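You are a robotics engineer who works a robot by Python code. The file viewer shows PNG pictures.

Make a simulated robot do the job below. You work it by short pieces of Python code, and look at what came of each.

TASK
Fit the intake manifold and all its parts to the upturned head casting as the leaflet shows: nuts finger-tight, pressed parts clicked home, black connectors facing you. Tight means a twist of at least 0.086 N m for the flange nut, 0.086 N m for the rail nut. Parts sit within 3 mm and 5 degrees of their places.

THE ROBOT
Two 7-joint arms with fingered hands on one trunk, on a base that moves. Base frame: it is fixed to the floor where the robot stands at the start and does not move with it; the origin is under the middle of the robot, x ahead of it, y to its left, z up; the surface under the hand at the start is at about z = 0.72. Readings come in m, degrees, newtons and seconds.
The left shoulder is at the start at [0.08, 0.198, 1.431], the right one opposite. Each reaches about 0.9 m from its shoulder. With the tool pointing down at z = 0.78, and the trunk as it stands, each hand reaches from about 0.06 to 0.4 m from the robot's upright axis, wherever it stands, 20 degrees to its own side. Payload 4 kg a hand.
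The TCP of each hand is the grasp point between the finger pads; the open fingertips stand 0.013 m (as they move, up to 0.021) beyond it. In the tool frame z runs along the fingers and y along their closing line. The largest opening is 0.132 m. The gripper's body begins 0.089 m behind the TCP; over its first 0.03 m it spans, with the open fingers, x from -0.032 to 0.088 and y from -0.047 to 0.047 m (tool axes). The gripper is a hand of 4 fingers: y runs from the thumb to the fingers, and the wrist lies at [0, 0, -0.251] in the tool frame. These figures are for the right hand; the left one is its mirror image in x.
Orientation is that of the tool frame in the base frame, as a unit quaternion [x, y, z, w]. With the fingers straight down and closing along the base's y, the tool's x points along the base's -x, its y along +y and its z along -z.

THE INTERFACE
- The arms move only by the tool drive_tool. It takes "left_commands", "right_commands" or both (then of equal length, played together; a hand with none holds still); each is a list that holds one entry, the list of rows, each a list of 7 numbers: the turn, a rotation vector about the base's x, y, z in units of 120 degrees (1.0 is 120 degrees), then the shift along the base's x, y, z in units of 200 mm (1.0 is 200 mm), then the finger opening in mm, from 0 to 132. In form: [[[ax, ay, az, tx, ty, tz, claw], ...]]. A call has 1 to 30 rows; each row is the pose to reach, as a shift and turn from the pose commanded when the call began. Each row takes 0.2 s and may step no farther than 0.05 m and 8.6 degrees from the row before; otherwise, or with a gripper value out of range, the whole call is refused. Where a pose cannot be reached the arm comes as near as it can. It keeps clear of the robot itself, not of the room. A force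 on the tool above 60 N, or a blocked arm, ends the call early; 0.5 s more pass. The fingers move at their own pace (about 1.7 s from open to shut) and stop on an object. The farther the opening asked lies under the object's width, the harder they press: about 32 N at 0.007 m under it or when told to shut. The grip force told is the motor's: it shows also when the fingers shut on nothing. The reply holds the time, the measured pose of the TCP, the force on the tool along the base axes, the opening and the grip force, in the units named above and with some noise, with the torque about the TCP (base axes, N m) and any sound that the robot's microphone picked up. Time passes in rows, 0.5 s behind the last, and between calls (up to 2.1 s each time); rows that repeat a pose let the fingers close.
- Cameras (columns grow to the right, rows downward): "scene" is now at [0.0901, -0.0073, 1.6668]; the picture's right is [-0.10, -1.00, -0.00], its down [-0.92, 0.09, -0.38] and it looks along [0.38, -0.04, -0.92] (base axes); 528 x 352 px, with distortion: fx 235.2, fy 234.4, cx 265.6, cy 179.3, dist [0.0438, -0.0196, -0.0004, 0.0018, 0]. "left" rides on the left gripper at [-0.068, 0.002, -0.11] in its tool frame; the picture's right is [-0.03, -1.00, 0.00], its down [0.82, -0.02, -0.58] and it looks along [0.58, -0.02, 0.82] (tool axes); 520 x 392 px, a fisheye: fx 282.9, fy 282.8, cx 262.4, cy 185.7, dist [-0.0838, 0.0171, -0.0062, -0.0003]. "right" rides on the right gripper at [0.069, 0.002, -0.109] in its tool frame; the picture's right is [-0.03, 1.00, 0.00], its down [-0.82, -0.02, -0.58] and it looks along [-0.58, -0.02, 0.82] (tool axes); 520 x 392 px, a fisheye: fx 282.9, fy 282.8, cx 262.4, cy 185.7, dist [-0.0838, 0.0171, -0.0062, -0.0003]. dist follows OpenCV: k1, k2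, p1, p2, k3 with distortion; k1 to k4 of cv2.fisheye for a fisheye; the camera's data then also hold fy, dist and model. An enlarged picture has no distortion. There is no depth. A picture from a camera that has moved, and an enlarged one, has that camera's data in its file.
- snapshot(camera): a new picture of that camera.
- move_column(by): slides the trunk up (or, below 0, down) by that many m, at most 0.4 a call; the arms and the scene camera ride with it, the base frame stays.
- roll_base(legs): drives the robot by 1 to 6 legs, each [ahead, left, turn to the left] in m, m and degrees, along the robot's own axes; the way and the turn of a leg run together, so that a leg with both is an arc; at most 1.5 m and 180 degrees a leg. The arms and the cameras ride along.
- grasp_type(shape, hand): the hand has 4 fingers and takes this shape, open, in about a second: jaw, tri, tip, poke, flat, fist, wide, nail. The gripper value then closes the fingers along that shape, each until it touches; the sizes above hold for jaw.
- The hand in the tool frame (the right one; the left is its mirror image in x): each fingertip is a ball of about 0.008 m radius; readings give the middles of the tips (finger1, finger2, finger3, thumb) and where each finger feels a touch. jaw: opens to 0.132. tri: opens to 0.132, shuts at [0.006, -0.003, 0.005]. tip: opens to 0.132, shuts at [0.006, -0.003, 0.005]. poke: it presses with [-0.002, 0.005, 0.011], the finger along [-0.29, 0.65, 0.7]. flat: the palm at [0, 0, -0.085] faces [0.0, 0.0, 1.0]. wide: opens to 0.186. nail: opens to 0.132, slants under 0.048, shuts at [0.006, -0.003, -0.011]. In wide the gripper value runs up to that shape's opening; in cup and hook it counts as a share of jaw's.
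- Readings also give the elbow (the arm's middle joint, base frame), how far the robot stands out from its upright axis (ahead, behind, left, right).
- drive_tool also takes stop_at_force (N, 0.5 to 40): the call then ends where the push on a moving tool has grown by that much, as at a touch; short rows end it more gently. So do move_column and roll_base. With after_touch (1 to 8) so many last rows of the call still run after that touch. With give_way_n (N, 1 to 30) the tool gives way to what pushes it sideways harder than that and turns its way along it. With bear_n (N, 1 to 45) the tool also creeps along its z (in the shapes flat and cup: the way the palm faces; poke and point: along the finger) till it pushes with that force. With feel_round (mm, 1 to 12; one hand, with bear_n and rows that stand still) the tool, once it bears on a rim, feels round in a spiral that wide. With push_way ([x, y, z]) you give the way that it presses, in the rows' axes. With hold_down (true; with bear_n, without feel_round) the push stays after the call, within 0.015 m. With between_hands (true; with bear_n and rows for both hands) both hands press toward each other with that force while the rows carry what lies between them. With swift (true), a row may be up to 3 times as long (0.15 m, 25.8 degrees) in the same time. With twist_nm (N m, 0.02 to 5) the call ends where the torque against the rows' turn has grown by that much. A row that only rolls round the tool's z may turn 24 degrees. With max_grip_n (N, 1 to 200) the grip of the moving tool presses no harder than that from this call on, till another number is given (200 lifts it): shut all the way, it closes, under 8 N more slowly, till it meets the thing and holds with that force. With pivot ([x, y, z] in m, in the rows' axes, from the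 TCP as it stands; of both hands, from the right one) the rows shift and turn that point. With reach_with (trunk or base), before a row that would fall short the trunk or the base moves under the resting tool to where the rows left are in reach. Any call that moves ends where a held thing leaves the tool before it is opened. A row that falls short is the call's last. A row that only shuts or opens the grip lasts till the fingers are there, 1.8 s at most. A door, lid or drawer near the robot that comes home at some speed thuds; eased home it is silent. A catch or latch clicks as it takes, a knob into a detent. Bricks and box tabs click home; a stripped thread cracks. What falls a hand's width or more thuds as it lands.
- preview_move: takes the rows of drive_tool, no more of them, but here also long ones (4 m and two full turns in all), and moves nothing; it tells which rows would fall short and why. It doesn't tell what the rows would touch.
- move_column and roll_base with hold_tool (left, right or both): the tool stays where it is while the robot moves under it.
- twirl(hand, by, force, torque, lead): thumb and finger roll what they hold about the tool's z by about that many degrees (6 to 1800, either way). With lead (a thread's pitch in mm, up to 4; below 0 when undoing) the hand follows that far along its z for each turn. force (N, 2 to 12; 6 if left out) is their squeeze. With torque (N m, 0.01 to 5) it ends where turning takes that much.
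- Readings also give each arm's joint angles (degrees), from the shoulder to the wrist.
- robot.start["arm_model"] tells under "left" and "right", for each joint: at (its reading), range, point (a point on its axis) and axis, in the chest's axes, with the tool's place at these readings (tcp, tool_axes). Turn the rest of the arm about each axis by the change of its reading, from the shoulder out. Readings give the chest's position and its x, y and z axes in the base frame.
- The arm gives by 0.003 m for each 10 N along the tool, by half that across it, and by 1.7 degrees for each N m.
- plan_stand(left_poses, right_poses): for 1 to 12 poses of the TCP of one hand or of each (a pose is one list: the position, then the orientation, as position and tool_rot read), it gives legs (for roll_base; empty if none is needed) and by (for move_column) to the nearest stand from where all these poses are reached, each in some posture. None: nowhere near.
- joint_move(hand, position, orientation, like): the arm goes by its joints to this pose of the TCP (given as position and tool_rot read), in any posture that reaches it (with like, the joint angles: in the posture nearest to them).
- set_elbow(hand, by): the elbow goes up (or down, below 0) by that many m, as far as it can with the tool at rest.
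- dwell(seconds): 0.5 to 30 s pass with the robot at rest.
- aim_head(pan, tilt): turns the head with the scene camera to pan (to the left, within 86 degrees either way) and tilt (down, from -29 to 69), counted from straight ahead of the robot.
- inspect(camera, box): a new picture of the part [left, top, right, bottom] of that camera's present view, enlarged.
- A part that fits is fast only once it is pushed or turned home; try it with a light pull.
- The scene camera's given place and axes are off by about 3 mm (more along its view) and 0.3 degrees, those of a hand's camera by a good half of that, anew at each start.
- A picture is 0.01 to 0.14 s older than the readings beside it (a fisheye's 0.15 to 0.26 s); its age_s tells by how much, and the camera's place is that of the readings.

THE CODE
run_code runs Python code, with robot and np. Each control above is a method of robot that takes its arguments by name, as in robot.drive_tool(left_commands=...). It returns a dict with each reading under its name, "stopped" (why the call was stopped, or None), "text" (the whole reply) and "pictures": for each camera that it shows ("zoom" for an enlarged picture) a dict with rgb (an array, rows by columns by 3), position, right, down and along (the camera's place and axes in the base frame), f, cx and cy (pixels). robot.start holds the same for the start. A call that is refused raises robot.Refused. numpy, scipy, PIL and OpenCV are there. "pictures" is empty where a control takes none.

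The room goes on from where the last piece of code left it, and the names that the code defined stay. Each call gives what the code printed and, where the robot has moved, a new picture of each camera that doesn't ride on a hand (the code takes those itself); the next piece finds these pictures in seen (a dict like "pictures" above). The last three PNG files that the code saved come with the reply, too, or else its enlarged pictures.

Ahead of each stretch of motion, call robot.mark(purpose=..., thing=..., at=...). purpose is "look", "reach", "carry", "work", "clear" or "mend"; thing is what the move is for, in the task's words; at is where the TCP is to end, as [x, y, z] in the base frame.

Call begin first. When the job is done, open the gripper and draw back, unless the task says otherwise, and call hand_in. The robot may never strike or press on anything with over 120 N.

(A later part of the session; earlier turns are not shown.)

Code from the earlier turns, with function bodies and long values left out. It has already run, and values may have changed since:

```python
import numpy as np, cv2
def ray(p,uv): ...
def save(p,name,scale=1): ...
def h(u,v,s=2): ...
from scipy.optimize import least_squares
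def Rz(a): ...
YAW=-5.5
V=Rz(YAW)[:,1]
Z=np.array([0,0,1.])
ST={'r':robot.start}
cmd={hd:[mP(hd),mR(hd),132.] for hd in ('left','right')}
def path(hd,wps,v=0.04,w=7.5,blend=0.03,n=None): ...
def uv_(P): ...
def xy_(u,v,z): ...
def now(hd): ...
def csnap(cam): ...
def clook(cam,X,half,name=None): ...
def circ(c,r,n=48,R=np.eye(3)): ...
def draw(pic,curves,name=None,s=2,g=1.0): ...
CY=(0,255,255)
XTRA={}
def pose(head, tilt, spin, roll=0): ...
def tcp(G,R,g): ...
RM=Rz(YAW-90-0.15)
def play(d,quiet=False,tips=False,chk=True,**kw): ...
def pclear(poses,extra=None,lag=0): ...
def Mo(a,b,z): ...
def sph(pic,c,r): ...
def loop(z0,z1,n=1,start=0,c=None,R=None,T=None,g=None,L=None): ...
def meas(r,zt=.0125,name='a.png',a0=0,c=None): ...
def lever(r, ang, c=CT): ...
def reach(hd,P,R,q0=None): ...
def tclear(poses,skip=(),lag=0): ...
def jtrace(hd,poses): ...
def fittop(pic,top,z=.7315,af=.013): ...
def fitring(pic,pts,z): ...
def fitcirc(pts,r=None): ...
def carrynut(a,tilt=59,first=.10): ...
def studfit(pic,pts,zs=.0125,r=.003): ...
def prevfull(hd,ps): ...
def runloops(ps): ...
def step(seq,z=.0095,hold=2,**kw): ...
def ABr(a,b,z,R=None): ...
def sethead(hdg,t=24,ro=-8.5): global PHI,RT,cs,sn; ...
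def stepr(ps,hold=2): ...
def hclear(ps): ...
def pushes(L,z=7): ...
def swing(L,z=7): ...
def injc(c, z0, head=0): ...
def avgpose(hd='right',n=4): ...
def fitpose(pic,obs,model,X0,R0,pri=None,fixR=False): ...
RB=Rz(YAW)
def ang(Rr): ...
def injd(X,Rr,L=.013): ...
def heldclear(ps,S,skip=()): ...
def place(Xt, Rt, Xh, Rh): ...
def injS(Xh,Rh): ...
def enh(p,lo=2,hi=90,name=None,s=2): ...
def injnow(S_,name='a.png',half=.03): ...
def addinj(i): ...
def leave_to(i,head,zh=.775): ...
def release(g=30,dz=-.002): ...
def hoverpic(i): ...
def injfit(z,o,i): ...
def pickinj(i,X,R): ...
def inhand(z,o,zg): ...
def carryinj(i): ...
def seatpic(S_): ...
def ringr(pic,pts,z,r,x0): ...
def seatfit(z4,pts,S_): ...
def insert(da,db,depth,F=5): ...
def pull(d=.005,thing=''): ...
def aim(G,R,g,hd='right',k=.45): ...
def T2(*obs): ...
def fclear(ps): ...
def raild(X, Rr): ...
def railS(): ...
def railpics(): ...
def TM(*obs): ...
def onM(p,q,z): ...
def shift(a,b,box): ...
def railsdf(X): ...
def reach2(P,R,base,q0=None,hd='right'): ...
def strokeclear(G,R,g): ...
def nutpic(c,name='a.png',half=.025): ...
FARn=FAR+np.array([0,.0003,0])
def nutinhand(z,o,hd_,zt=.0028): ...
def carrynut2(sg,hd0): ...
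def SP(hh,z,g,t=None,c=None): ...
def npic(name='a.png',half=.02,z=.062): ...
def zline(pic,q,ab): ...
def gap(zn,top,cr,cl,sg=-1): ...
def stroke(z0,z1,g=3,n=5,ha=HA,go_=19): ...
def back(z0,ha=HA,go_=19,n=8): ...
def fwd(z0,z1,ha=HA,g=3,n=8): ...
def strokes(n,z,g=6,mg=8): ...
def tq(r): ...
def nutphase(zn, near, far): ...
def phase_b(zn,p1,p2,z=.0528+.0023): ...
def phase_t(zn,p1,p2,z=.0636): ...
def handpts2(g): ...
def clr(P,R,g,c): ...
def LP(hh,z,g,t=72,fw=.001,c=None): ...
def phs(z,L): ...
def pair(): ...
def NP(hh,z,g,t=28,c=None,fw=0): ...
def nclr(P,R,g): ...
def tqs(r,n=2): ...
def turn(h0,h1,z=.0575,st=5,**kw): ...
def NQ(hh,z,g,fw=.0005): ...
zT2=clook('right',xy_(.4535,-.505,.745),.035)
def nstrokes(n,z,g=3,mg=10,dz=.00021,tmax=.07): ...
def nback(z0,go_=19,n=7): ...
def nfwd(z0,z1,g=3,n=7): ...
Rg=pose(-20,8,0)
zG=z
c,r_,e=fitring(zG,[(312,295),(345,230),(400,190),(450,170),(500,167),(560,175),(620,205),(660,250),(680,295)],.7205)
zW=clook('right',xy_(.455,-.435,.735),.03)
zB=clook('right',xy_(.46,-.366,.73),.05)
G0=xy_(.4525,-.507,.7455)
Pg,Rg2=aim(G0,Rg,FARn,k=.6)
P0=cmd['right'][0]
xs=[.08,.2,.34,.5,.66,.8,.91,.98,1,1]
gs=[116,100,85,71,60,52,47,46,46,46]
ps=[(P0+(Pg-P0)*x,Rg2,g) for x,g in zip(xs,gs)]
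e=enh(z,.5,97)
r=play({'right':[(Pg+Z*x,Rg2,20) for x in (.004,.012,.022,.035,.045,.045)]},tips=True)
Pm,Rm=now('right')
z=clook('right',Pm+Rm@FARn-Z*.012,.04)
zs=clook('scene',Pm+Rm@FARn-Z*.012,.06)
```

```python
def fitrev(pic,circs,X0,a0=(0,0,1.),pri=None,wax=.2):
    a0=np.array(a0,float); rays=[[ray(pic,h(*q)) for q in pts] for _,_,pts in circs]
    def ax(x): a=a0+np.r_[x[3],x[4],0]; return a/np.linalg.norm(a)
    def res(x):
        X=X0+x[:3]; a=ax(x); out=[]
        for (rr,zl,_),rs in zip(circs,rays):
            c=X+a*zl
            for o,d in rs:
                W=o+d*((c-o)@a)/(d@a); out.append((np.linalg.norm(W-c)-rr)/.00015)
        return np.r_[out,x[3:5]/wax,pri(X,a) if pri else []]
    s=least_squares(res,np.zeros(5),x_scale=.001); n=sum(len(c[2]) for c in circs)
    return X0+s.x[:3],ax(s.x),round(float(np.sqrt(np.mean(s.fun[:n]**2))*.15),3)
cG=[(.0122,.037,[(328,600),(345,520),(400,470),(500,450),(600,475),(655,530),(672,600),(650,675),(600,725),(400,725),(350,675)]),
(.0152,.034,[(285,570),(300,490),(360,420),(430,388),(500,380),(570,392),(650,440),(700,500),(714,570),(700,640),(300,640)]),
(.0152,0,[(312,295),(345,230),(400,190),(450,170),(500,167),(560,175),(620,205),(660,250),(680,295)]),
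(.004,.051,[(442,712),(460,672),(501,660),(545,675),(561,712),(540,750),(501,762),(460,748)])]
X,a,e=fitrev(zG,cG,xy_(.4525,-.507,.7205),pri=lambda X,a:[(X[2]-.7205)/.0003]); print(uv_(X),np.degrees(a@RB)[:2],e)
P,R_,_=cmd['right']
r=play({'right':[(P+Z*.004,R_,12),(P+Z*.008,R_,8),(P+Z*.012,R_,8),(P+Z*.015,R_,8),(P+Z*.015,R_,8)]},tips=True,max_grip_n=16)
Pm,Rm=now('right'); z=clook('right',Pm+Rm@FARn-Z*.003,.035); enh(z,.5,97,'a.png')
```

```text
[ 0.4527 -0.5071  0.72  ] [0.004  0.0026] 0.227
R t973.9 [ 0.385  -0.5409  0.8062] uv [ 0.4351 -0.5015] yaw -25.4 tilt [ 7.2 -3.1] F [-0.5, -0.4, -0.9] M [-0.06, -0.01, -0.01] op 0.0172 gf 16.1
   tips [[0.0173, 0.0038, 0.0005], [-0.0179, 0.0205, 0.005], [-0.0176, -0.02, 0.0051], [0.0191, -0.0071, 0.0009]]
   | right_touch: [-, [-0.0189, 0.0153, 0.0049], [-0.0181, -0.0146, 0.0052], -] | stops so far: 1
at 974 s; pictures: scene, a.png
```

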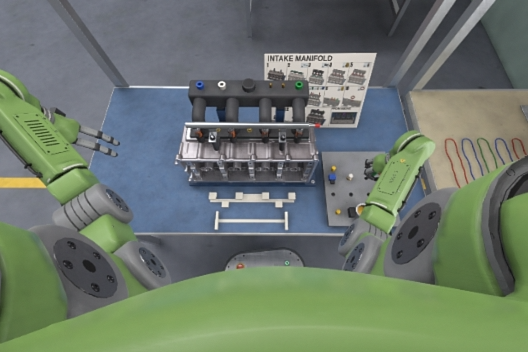

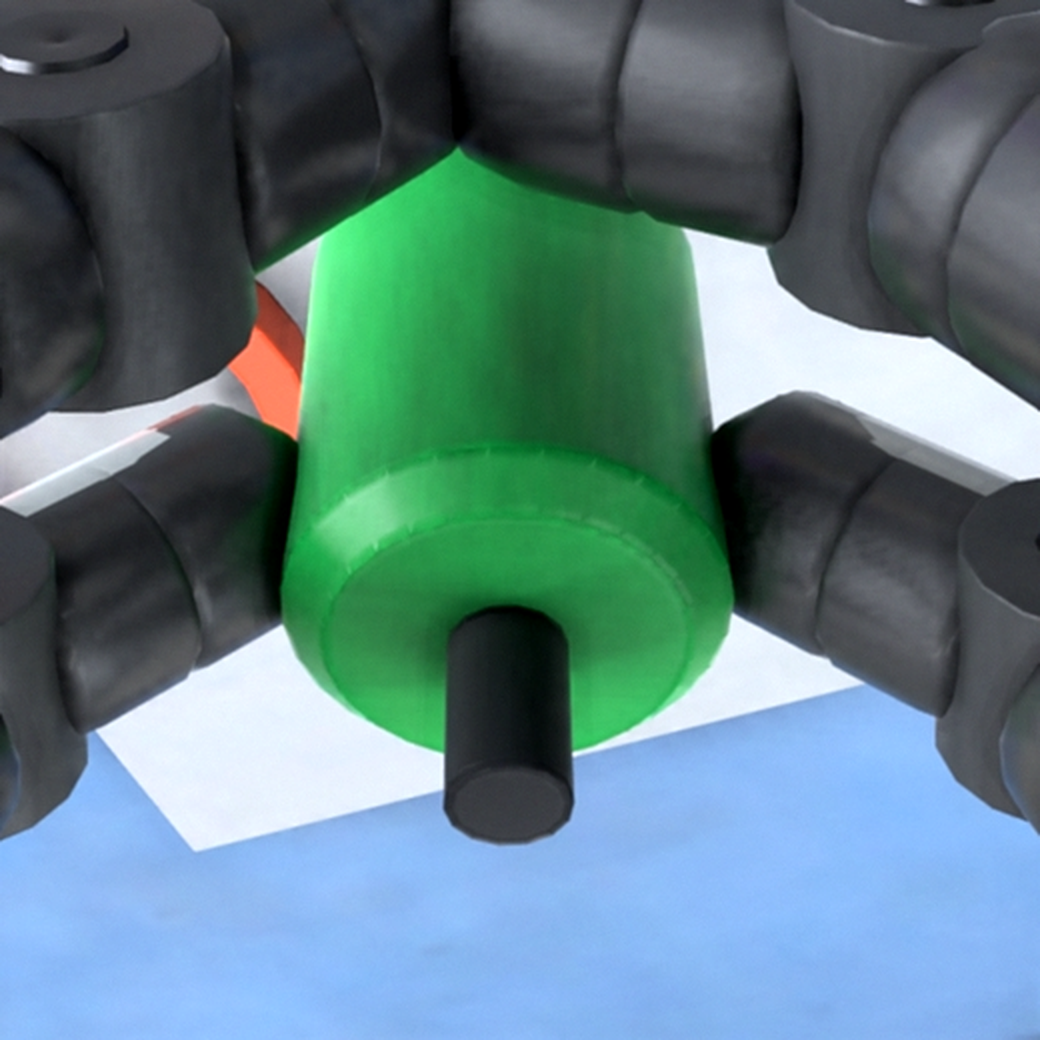

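```python
def fitrev(pic,circs,X0,a0=(0,0,1.),pri=None,wax=.2):
    a0=np.array(a0,float); rays=[[ray(pic,h(*q)) for q in pts] for _,_,pts in circs]
    def ax(x): a=a0+np.r_[x[3],x[4],0]; return a/np.linalg.norm(a)
    def res(x):
        X=X0+x[:3]; a=ax(x); out=[]
        for (rr,zl,_),rs in zip(circs,rays):
            c=X+a*zl
            for o,d in rs:
                W=o+d*((c-o)@a)/(d@a); out.append((np.linalg.norm(W-c)-rr)/.00015)
        return np.r_[out,x[3:5]/wax,pri(X,a) if pri else []]
    s=least_squares(res,np.array([1e-4]*3+[.01,.01]),x_scale=[.001]*3+[.02]*2); n=sum(len(c[2]) for c in circs)
    return X0+s.x[:3],ax(s.x),round(float(np.sqrt(np.mean(s.fun[:n]**2))*.15),3)
X,a,e=fitrev(zG,cG,xy_(.4525,-.507,.7205),pri=lambda X,a:[(X[2]-.7205)/.0003]); print(uv_(X),np.degrees(a@RB)[:2],e)
for (rr,zl,pts) in cG:
    print(zl,[ (round(zz_*1e3,1),fitring(zG,pts,.72+zz_)[0][:2].tolist(),round(fitring(zG,pts,.72+zz_)[1]*1e3,2)) for zz_ in (zl-.001,zl+.001)])
cH=[(.0122,.037,[(325,650),(345,585),(400,537),(505,518),(600,537),(665,585),(690,645),(660,705),(600,740),(400,735),(345,700)]),
(.0152,.034,[(282,600),(305,535),(350,490),(420,455),(505,444),(600,457),(670,490),(715,545),(733,605),(720,650),(297,650)]),
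(.004,.051,[(444,802),(465,775),(508,765),(555,777),(574,802),(550,833),(508,843),(465,832)])]
Pm,Rm=now('right')
X,a,e=fitrev(z,cH,Pm+Rm@FARn-Z*.025,pri=lambda X,a:[((Rm.T@(X+a*.025-Pm))[2]-.005)/.001]); print(uv_(X),np.degrees(a@Rz(YAW-20))[:2],e,Rm.T@(X+a*.025-Pm),Rm.T@a)
```

```text
[ 0.4527 -0.5071  0.72  ] [0.004  0.0026] 0.227
0.037 [(36.0, [0.4536555098512297, -0.5073951259635038], np.float64(12.21)), (38.0, [0.45250332948894967, -0.5069519457374275], np.float64(12.06))]
0.034 [(33.0, [0.4533181829974997, -0.507234200609849], np.float64(15.18)), (35.0, [0.4521876626179357, -0.506803944560814], np.float64(15.0))]
0 [(-1.0, [0.45317198258653774, -0.5072251521593475], np.float64(15.34)), (1.0, [0.4522389530723777, -0.5068694787084939], np.float64(15.18))]
0.051 [(50.0, [0.4530595720462126, -0.507088963888961], np.float64(3.99)), (52.0, [0.45179996214269164, -0.5066104650918726], np.float64(3.94))]
[ 0.4562 -0.5098  0.7763] [-1.0661 -0.2962] 0.251 [-0.0213 -0.0008  0.0079] [-0.1186 -0.0008 -0.9929]
at 976 s; pictures: none, as the robot has not moved
```

```python
def frame(a_t):
    a_t=a_t/np.linalg.norm(a_t); x=np.array([-1.,0,0]); x-=a_t*(x@a_t); x/=np.linalg.norm(x); return np.c_[x,np.cross(a_t,x),a_t]
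at=np.array([-.125,-.001,-.992]); Rh=frame(at); Xh=np.array([-.0203,-.0006,.0068])-Rh[:,2]*.025
PG=Mo(.1604,.1055,.0956)
Pt,Rt=place(PG,Rz(YAW),Xh,Rh)
P,Rc_,g=cmd['right']; u0,v0,_=uv_(P)
Pv=Pt+Z*.045-V*.04
wps=[(P+Z*.05,Rc_),(xy_(.49,-.44,.98),pose(-14,14,0)),(xy_(.57,-.34,1.09),pose(-6,14,0)),(Pv,Rt)]
ps=path('right',wps,v=.045,blend=.04); S=np.array([(*(Xh+Rh[:,2]*zz_),rr) for zz_,rr in [(-.015,.008),(.008,.017),(.025,.017)]])
print(len(ps),pclear(ps,XTRA),heldclear(ps,S),min(fclear(ps)),[p[2] for p in ps][:3]); print(np.round(jtrace('right',ps)[::2]))
print([np.round(uv_(p[0]),3).tolist() for p in ps[::2]])
save(csnap('left'),'a.png',2)
```

```text
13 (71.5, (11, 'plenum', 24)) (37.8, 12, 'plenum') 126.4 [8.0, 8.0, 8.0]
[[ 39.  -6.  22.  82. 146. 111.  41.   0.]
 [ 35.  -8.  30.  89. 138. 126.  35.   0.]
 [ 29.  -7.  36.  93. 130. 138.  30.   0.]
 [ 21.  -2.  42.  89. 117. 153.  22.   0.]
 [ 13.   3.  51.  78. 108. 162.  16.   0.]
 [  5.  12.  57.  59. 106. 163.  19.   0.]
 [  1.  21.  53.  50. 106. 162.  22.   0.]]
[[0.434, -0.5, 0.83], [0.455, -0.477, 0.903], [0.487, -0.443, 0.971], [0.525, -0.397, 1.028], [0.564, -0.346, 1.079], [0.602, -0.28, 1.105], [0.623, -0.241, 1.114]]
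at 978 s; pictures: a.png
```

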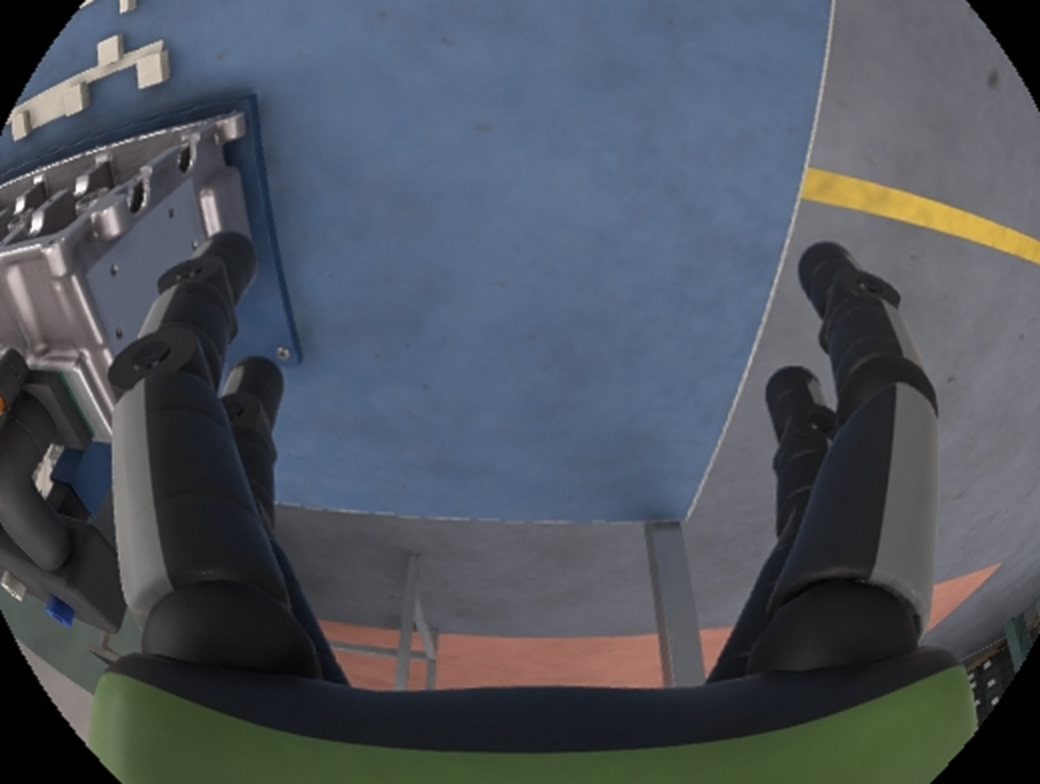

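```python
wps=[(P+Z*.05,Rc_),(xy_(.49,-.44,.98),pose(-14,17,0)),(xy_(.57,-.34,1.085),pose(-4,19,0)),(Pv,Rt)]
ps=path('right',wps,v=.04,blend=.04)
r=play({'right':ps+[ps[-1]]*2},tips=True); print(r['right_joint angles'],cmd['right'][0]-now('right')[0])
Pm,Rm=now('right')
z=clook('right',PG,.025); e=enh(z,.5,99); draw(e,[(circ(PG,.007),CY)],'a.png'); save(csnap('right'),'b.png',2)
```

```text
R t984.6 [ 0.5998 -0.3013  1.1147] uv [ 0.6259 -0.2425] yaw -5.3 tilt [ 7.2 -0.4] F [-0.9, -0.1, 0.6] M [0.0, 0.01, 0.0] op 0.0172 gf 16.3
   tips [[0.0173, 0.0038, 0.0005], [-0.0177, 0.0188, 0.0049], [-0.0176, -0.02, 0.0051], [0.0191, -0.0071, 0.0009]]
   | right_mean force: [-0.12, 0.11, -0.67] | right_touch: [-, [-0.0183, 0.0149, 0.0045], [-0.0175, -0.0144, 0.0042], -] | stops so far: 1
[0.8, 20.8, 54.8, 49.1, 107.9, 161.3, 22.5] [-0.0024  0.0021 -0.0006]
at 986 s; pictures: scene, a.png, b.png
```

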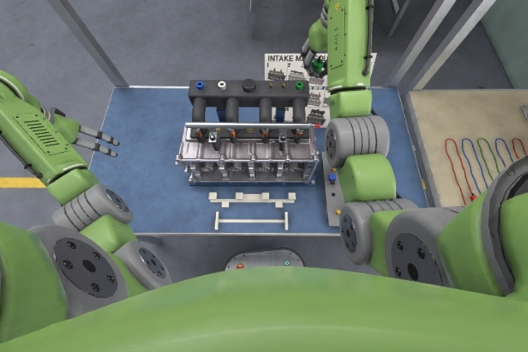

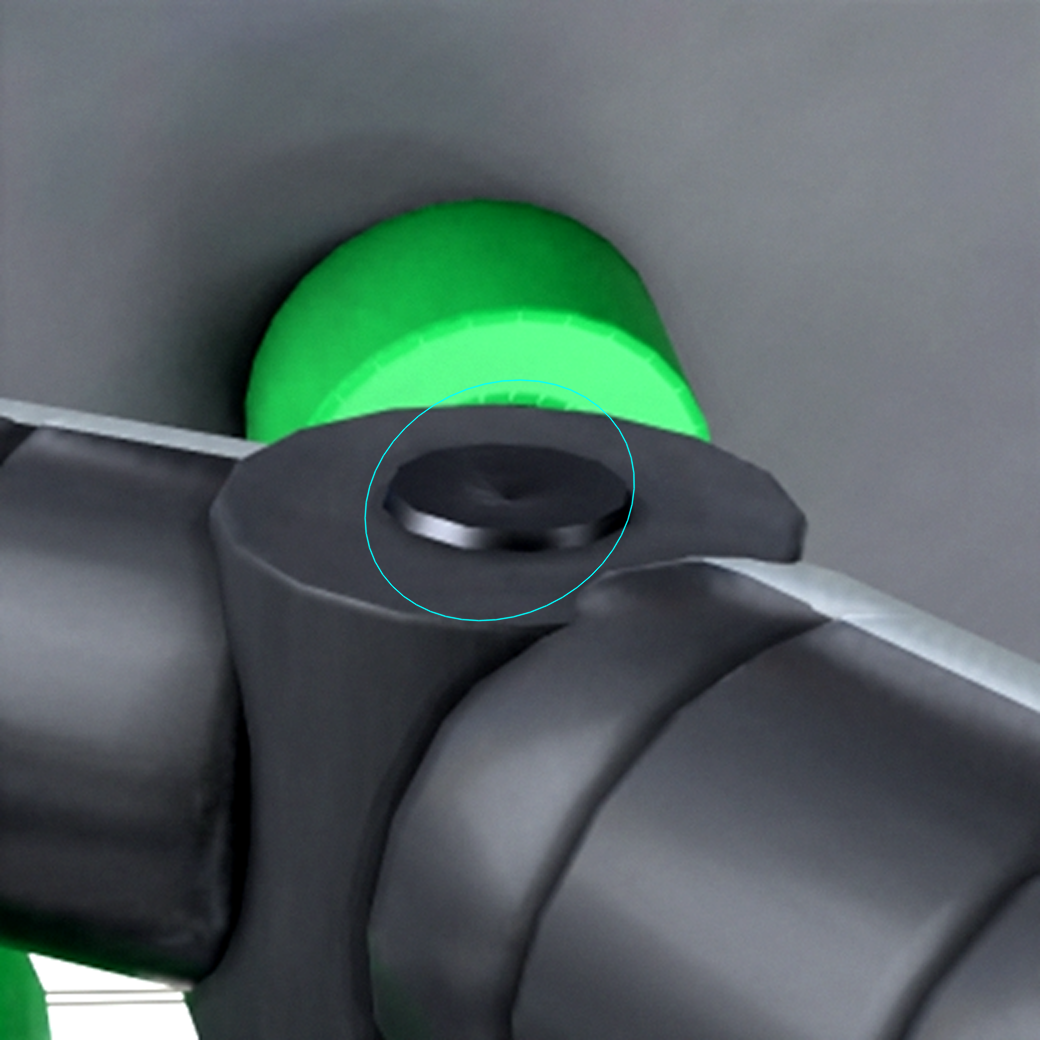

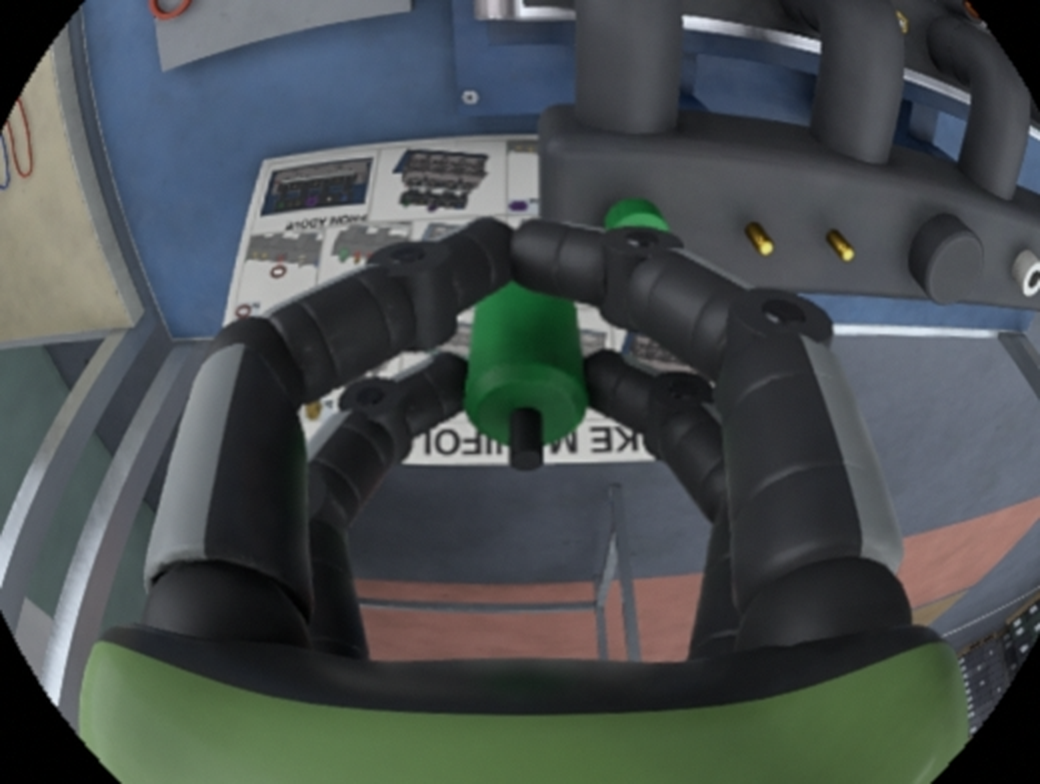

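```python
zPG=z
top=[(312,420),(340,385),(385,348),(430,325),(475,313),(523,308),(570,313),(615,326),(655,352),(688,392),(708,435)]
bs=[(245,410),(255,355),(300,285),(370,228),(430,205),(490,199),(550,210),(600,235),(635,272)]
def frM(pic,pts,zz_):
    c,r_,e=fitring(pic,pts,Mo(0,0,zz_)[2]); return np.round((xy_(*c)-Mo(0,0,0))@RM*1e3,1),round(r_*1e3,2),round(e*1e3,2)
print(frM(z,top,.0956),frM(z,bs,.081),onM(z,(530,393),.0956))
zP1=clook('right',Mo(.09,.105,.09),.035); enh(zP1,.5,99.8,'a.png')
zS1=clook('right',Mo(0,.105,.09),.035); enh(zS1,.5,99,'b.png')
zs=clook('scene',Pm+Rm@Xh,.06); enh(zs,.5,99,'c.png')
```

```text
(array([160.7, 106. ,  95.6]), np.float64(11.38), np.float64(0.04)) (array([160.3, 107.1,  81. ]), np.float64(11.57), np.float64(0.02)) [159.6  99.3  95.6]
at 990 s; pictures: a.png, b.png, c.png
```

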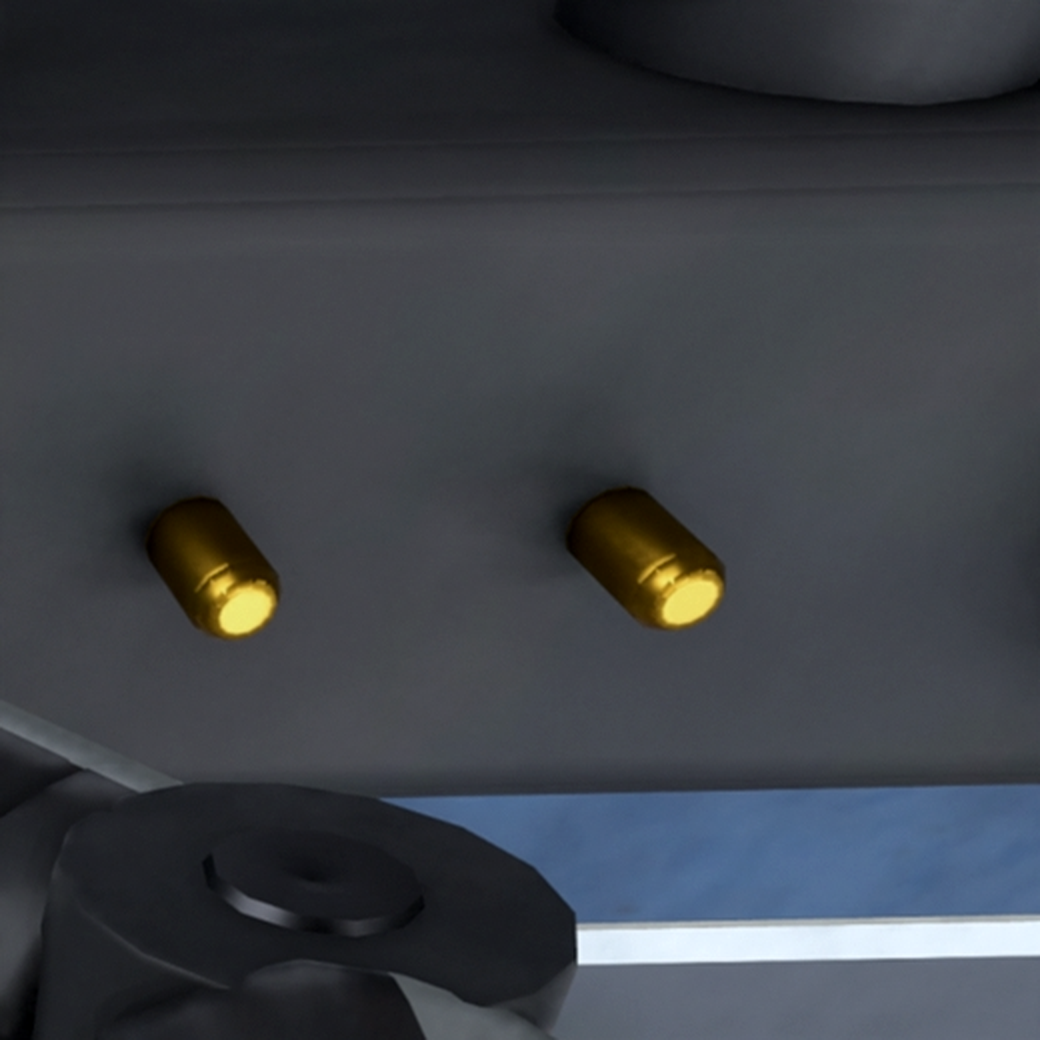

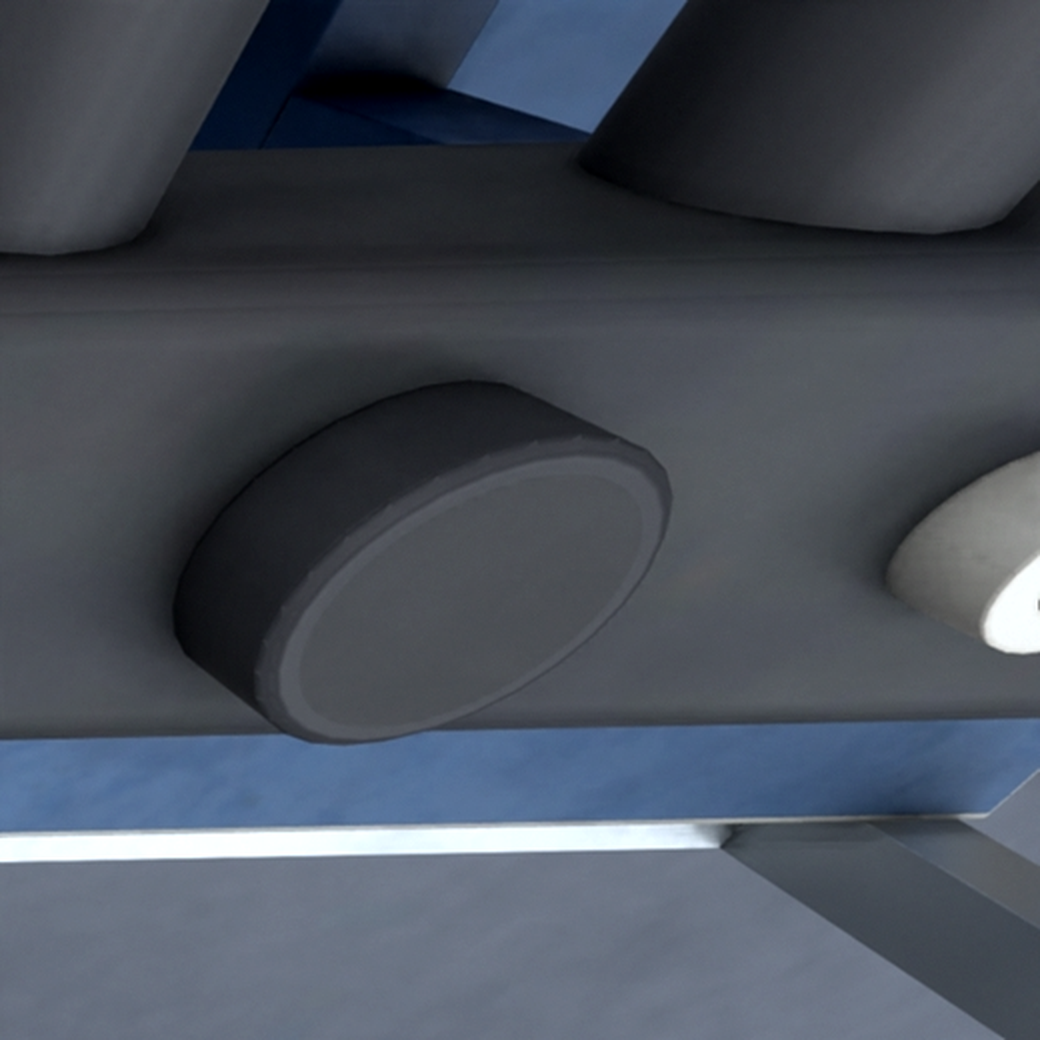

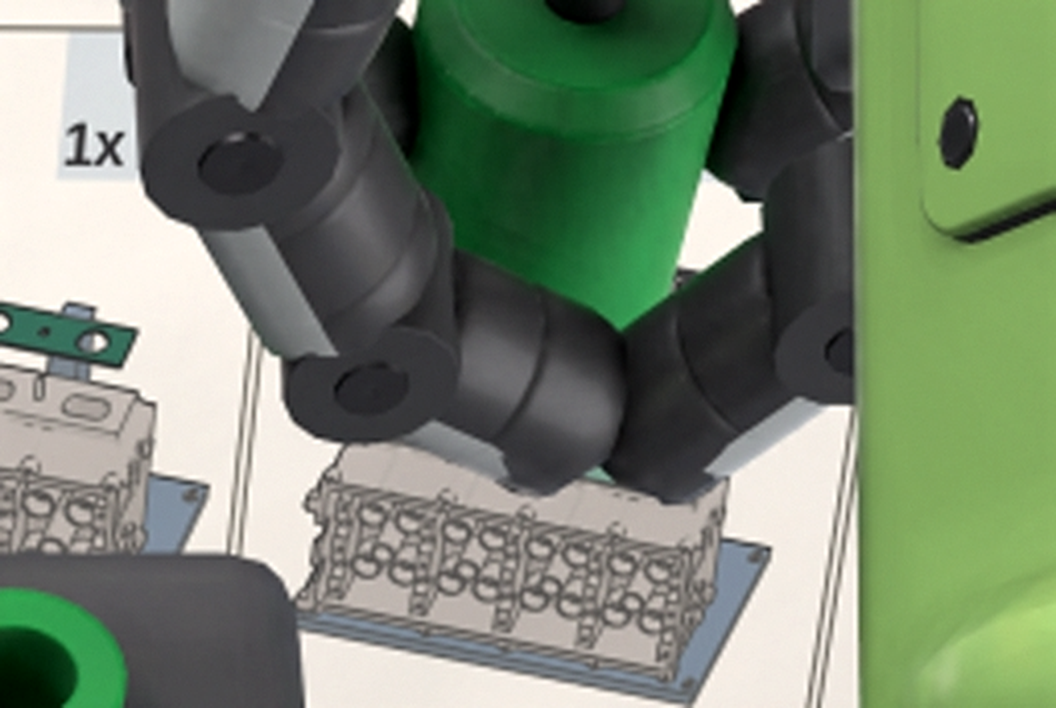

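```python
print(Pm, zPG['position']-Rm@np.array([.069,.002,-.109]), zP1['position']-zPG['position'])
zv=clook('right',Pm+Rm@FARn-Z*.003,.035); enh(zv,.5,97,'a.png'); print(zv['position']-zPG['position'])
```

```text
[ 0.6    -0.3013  1.1147] [ 0.6023 -0.3025  1.1167] [-0.  0.  0.]
[ 0.  0. -0.]
at 993 s; pictures: a.png
```

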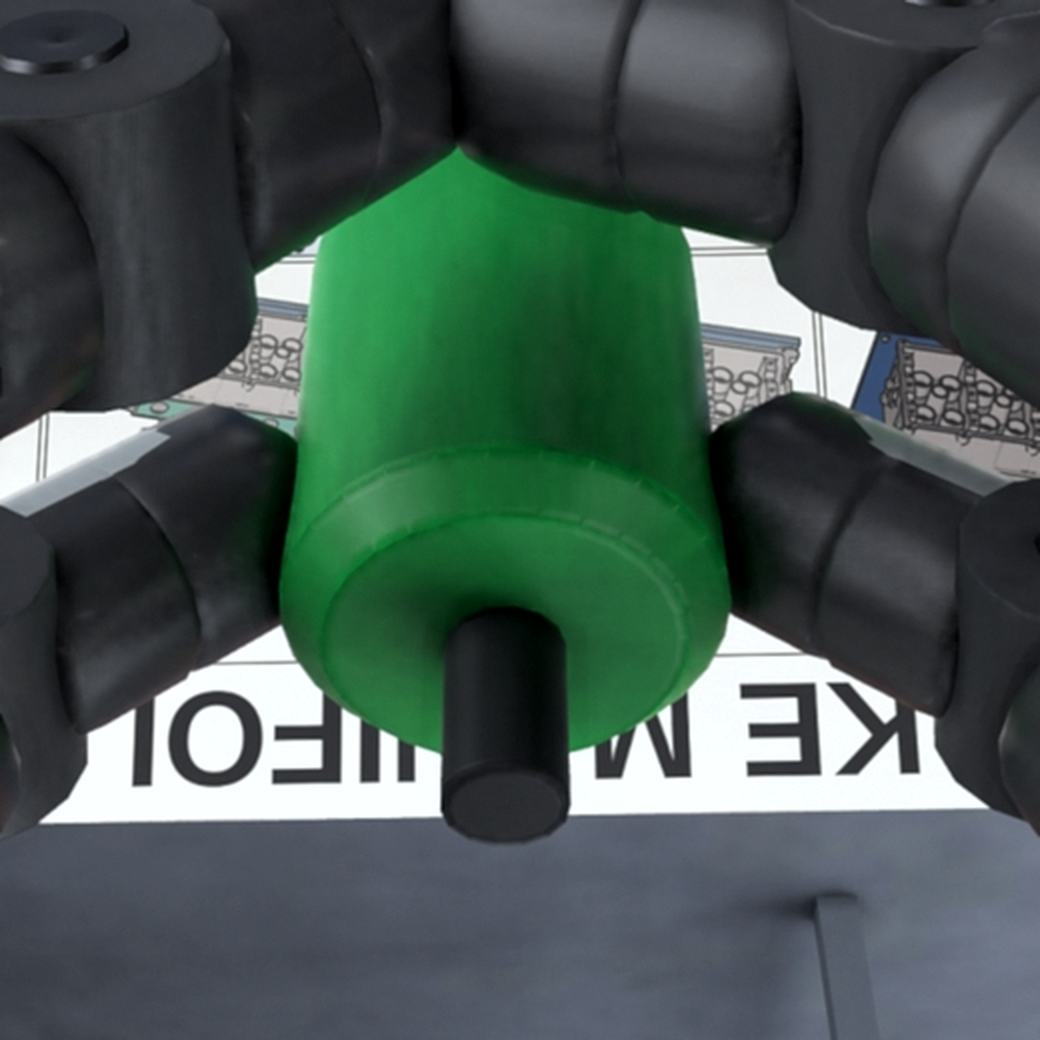

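```python
PG=Mo(.1605,.1064,.095)
Pm,Rm=now('right'); P,R_,g=cmd['right']; d=PG-(Pm+Rm@Xh); print(d@RM*1e3, np.degrees((Rm@Rh[:,2])@RM)[:2])
Pe=P+d
ps=[(Pe+Z*.042-V*.028,R_,g),(Pe+Z*.037-V*.012,R_,g),(Pe+Z*.031-V*.002,R_,g),(Pe+Z*.026,R_,g),(Pe+Z*.025,R_,g)]
r=play({'right':ps}); Pm,Rm=now('right'); e_=(Pm+Rm@Xh-PG)@RM*1e3; print(e_)
z=clook('right',PG+Z*.01,.04); e=enh(z,.5,99); draw(e,[(circ(PG,.0114),CY)],'a.png')
zs=clook('scene',PG+Z*.01,.04); enh(zs,.5,99,'b.png')
```

```text
[-41.5508  -1.9555 -46.2241] [ 0.2922 -0.0121]
R t995.9 [ 0.6012 -0.2597  1.094 ] uv [ 0.6234 -0.2009] yaw -5.4 tilt [ 7.1 -0.5] F [0.4, -0.8, -0.6] M [0.02, 0.04, 0.01] op 0.0172 gf 15.3
   | right_touch: [-, [-0.019, 0.0147, 0.0045], [-0.0173, -0.0153, 0.0049], -] | stops so far: 1
[-0.0656 -0.9917 25.5181]
at 997 s; pictures: scene, a.png, b.png
```

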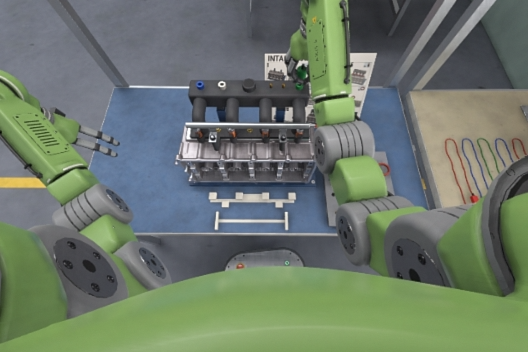

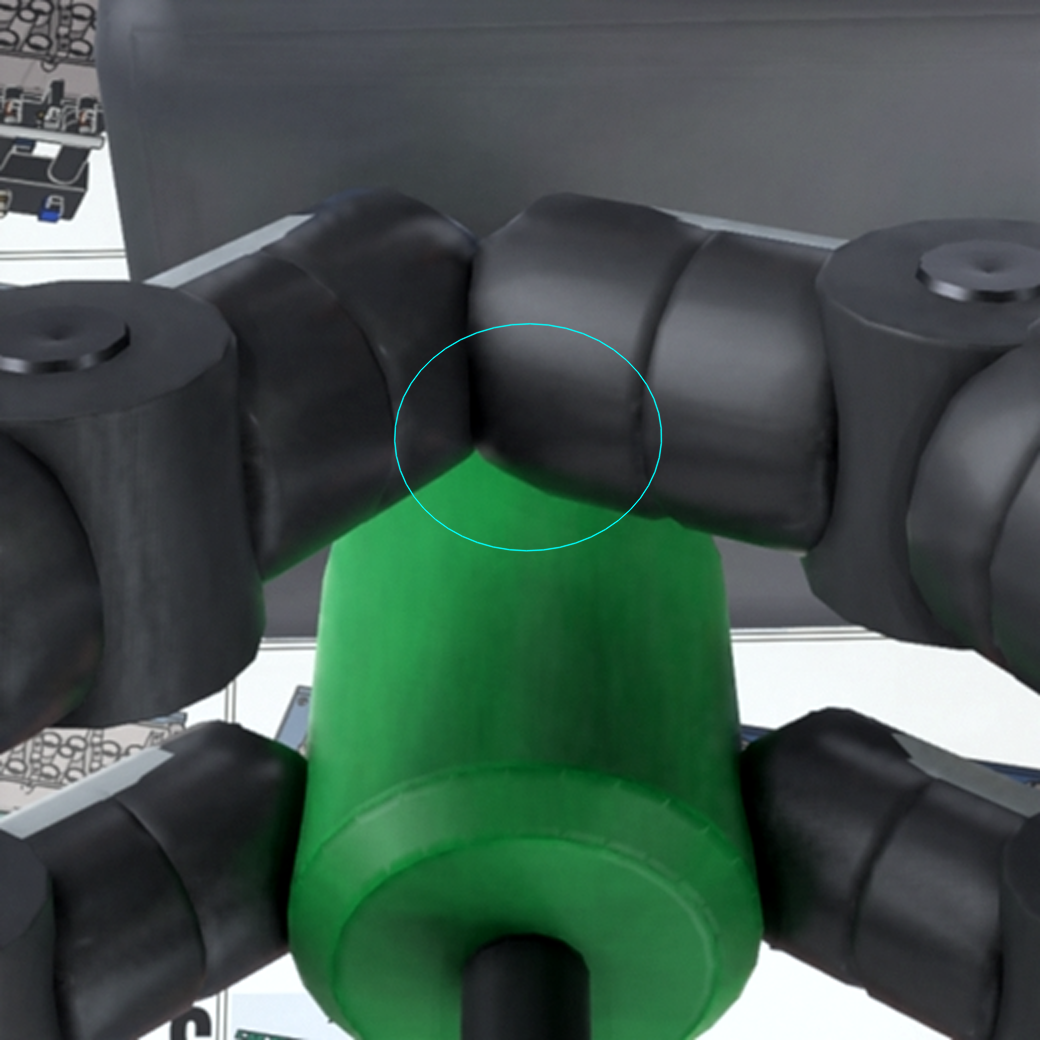

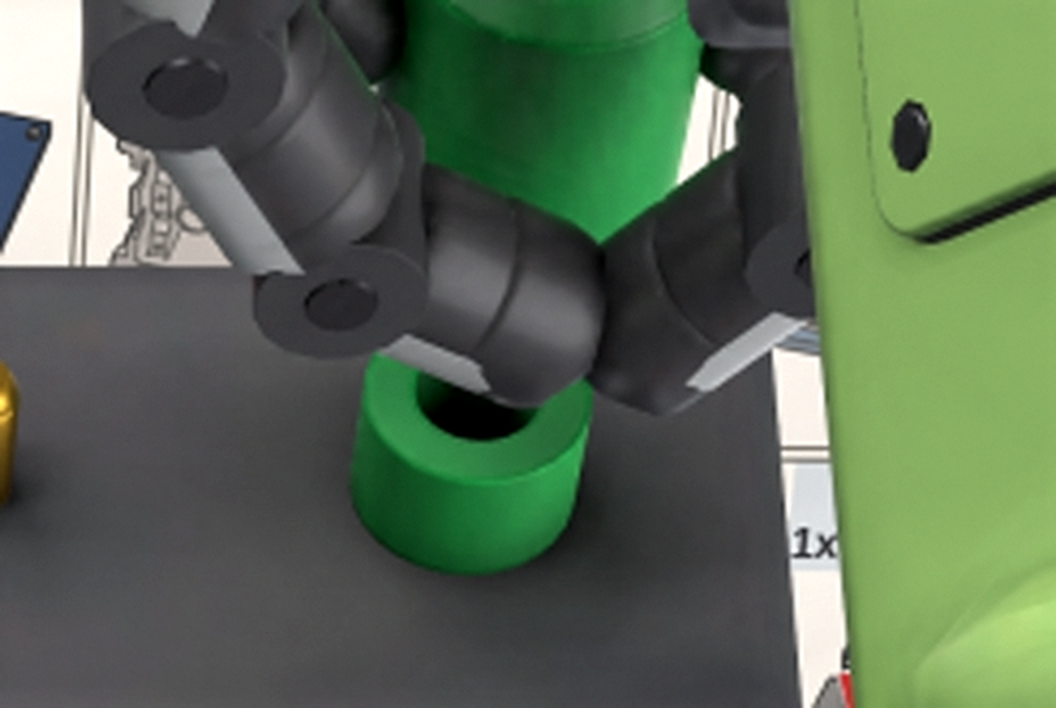

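```python
def insert(da,db,depth,F=5):
    P,Rc_,g=cmd['right']; P=P+RM@np.array([da,db,0])
    ds=list(np.arange(.004,depth-.001,.0045))+[depth,depth]
    return play({'right':[(P-Z*d,Rc_,g) for d in ds]},stop_at_force=F,tips=True)
robot.mark(purpose='work',thing='green valve',at=Pe.tolist())
r=insert(0,.0007,.029,5); Pm,Rm=now('right'); print((Pm+Rm@Xh-PG)@RM*1e3)
zs=clook('scene',PG+Z*.01,.04); enh(zs,.5,99,'b.png')
z=clook('right',PG+Z*.015,.04); e=enh(z,.5,99); draw(e,[(circ(PG,.0114),CY)],'a.png')
```

```text
R t999.2 [ 0.6026 -0.2569  1.0783] uv [ 0.6244 -0.1979] yaw -5.3 tilt [ 7.2 -0.5] F [-0.4, 0.3, 1.4] M [0.04, 0.01, 0.01] op 0.0177 gf 15.9
   tips [[0.0173, 0.0038, 0.0005], [-0.0177, 0.0188, 0.0049], [-0.0176, -0.02, 0.0051], [0.0191, -0.0071, 0.0009]]
   | right_touch: [-, [-0.0191, 0.0141, 0.0051], [-0.0175, -0.0151, 0.0056], -] | stops so far: 1 | stopped in row 6 (right hand): the force on the tool changed by as much as was asked; the commanded pose now lies on the row's line, as far along as the tool got
[-2.9135 -0.0462  9.8127]
at 1001 s; pictures: scene, b.png, a.png
```

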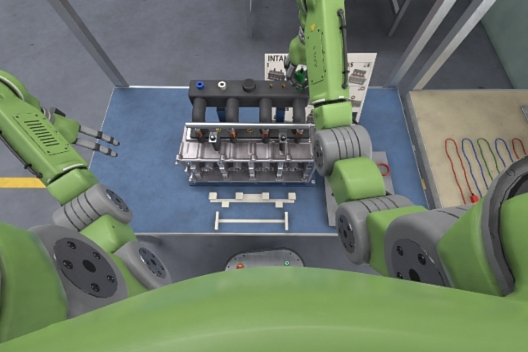

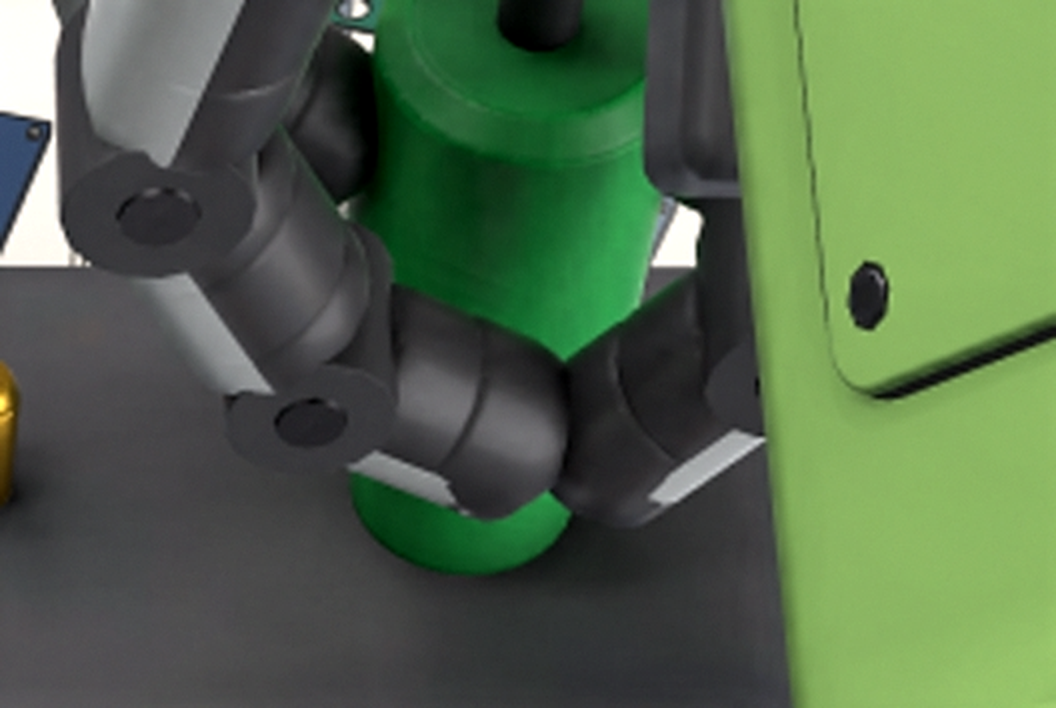

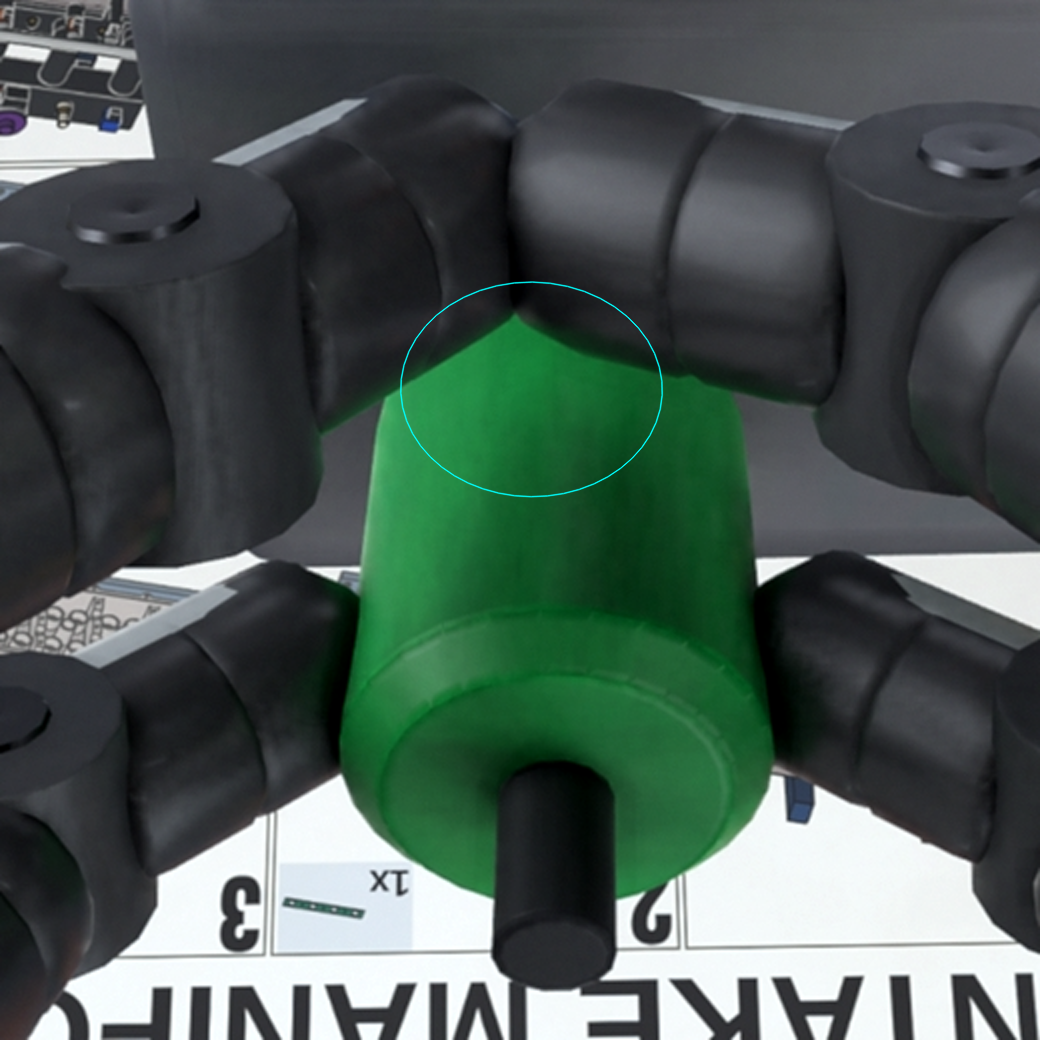

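```python
print(frM(zs,[(352,490),(370,535),(420,566),(470,574),(520,563),(560,535)],.0815))
for zz_ in (.137,.139,.141):
    print(frM(zs,[(375,60),(400,112),(460,152),(530,167),(600,160),(642,140)],zz_), frM(zs,[(412,30),(430,70),(480,103),(540,113),(600,103),(640,80)],zz_+.003))
print(cmd['right'][0]-Pm)
r=robot.dwell(seconds=.5); ST['r']=r; Pm,Rm=now('right'); print((Pm+Rm@Xh-PG)@RM*1e3,r['right_mean force'],r['right_moment'],r['chest position'])
```

```text
(array([158.4, 108.6,  81.5]), np.float64(11.49), np.float64(0.05))
(array([157.8, 110.4, 137. ]), np.float64(15.29), np.float64(0.01)) (array([157.7, 111.9, 140. ]), np.float64(12.89), np.float64(0.02))
(array([157.4, 108.3, 139. ]), np.float64(15.24), np.float64(0.01)) (array([157.3, 109.8, 142. ]), np.float64(12.84), np.float64(0.02))
(array([157. , 106.2, 141. ]), np.float64(15.18), np.float64(0.01)) (array([156.9, 107.7, 144. ]), np.float64(12.79), np.float64(0.02))
[ 0.0002 -0.0023  0.0001]
[-0.9392 -0.1921  8.0783] [-0.04, 0.32, 1.34] [0.01, 0.02, 0.02] [-0.014, -0.0916, 1.3846]
at 1003 s; pictures: scene
```

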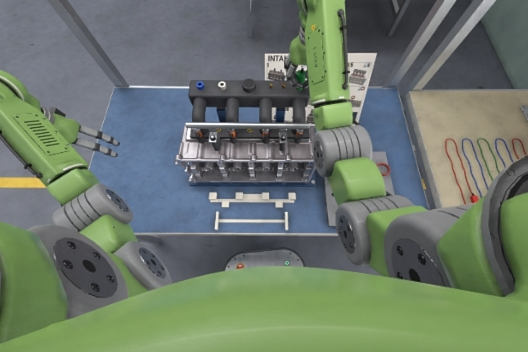

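```python
P,R_,g=cmd['right']; P1=P+RM@np.array([.0012,.0002,0])
r=play({'right':[(P1+Z*.0005,R_,g),(P1,R_,g)]+[(P1-Z*d,R_,g) for d in (.002,.005,.008,.011,.013,.013)]},stop_at_force=7,tips=True); Pm,Rm=now('right'); print((Pm+Rm@Xh-PG)@RM*1e3)
zs=clook('scene',PG+Z*.01,.04); enh(zs,.5,99,'b.png')
```

```text
R t1007.5 [ 0.601  -0.2591  1.0707] uv [ 0.6231 -0.2003] yaw -5.4 tilt [ 7.6 -0.6] F [1.7, 0.8, 1.5] M [-0.01, -0.05, -0.02] op 0.0177 gf 15.7
   tips [[0.0173, 0.0038, 0.0005], [-0.0177, 0.0188, 0.0049], [-0.0176, -0.02, 0.0051], [0.0191, -0.0071, 0.0009]]
   | right_touch: [-, [-0.0185, 0.0137, 0.0047], [-0.018, -0.0153, 0.0053], -] | stops so far: 1 | stopped in row 7 (right hand): the force on the tool changed by as much as was asked; the commanded pose now lies on the row's line, as far along as the tool got
[-0.5049 -0.9353  2.3994]
at 1008 s; pictures: scene, b.png
```

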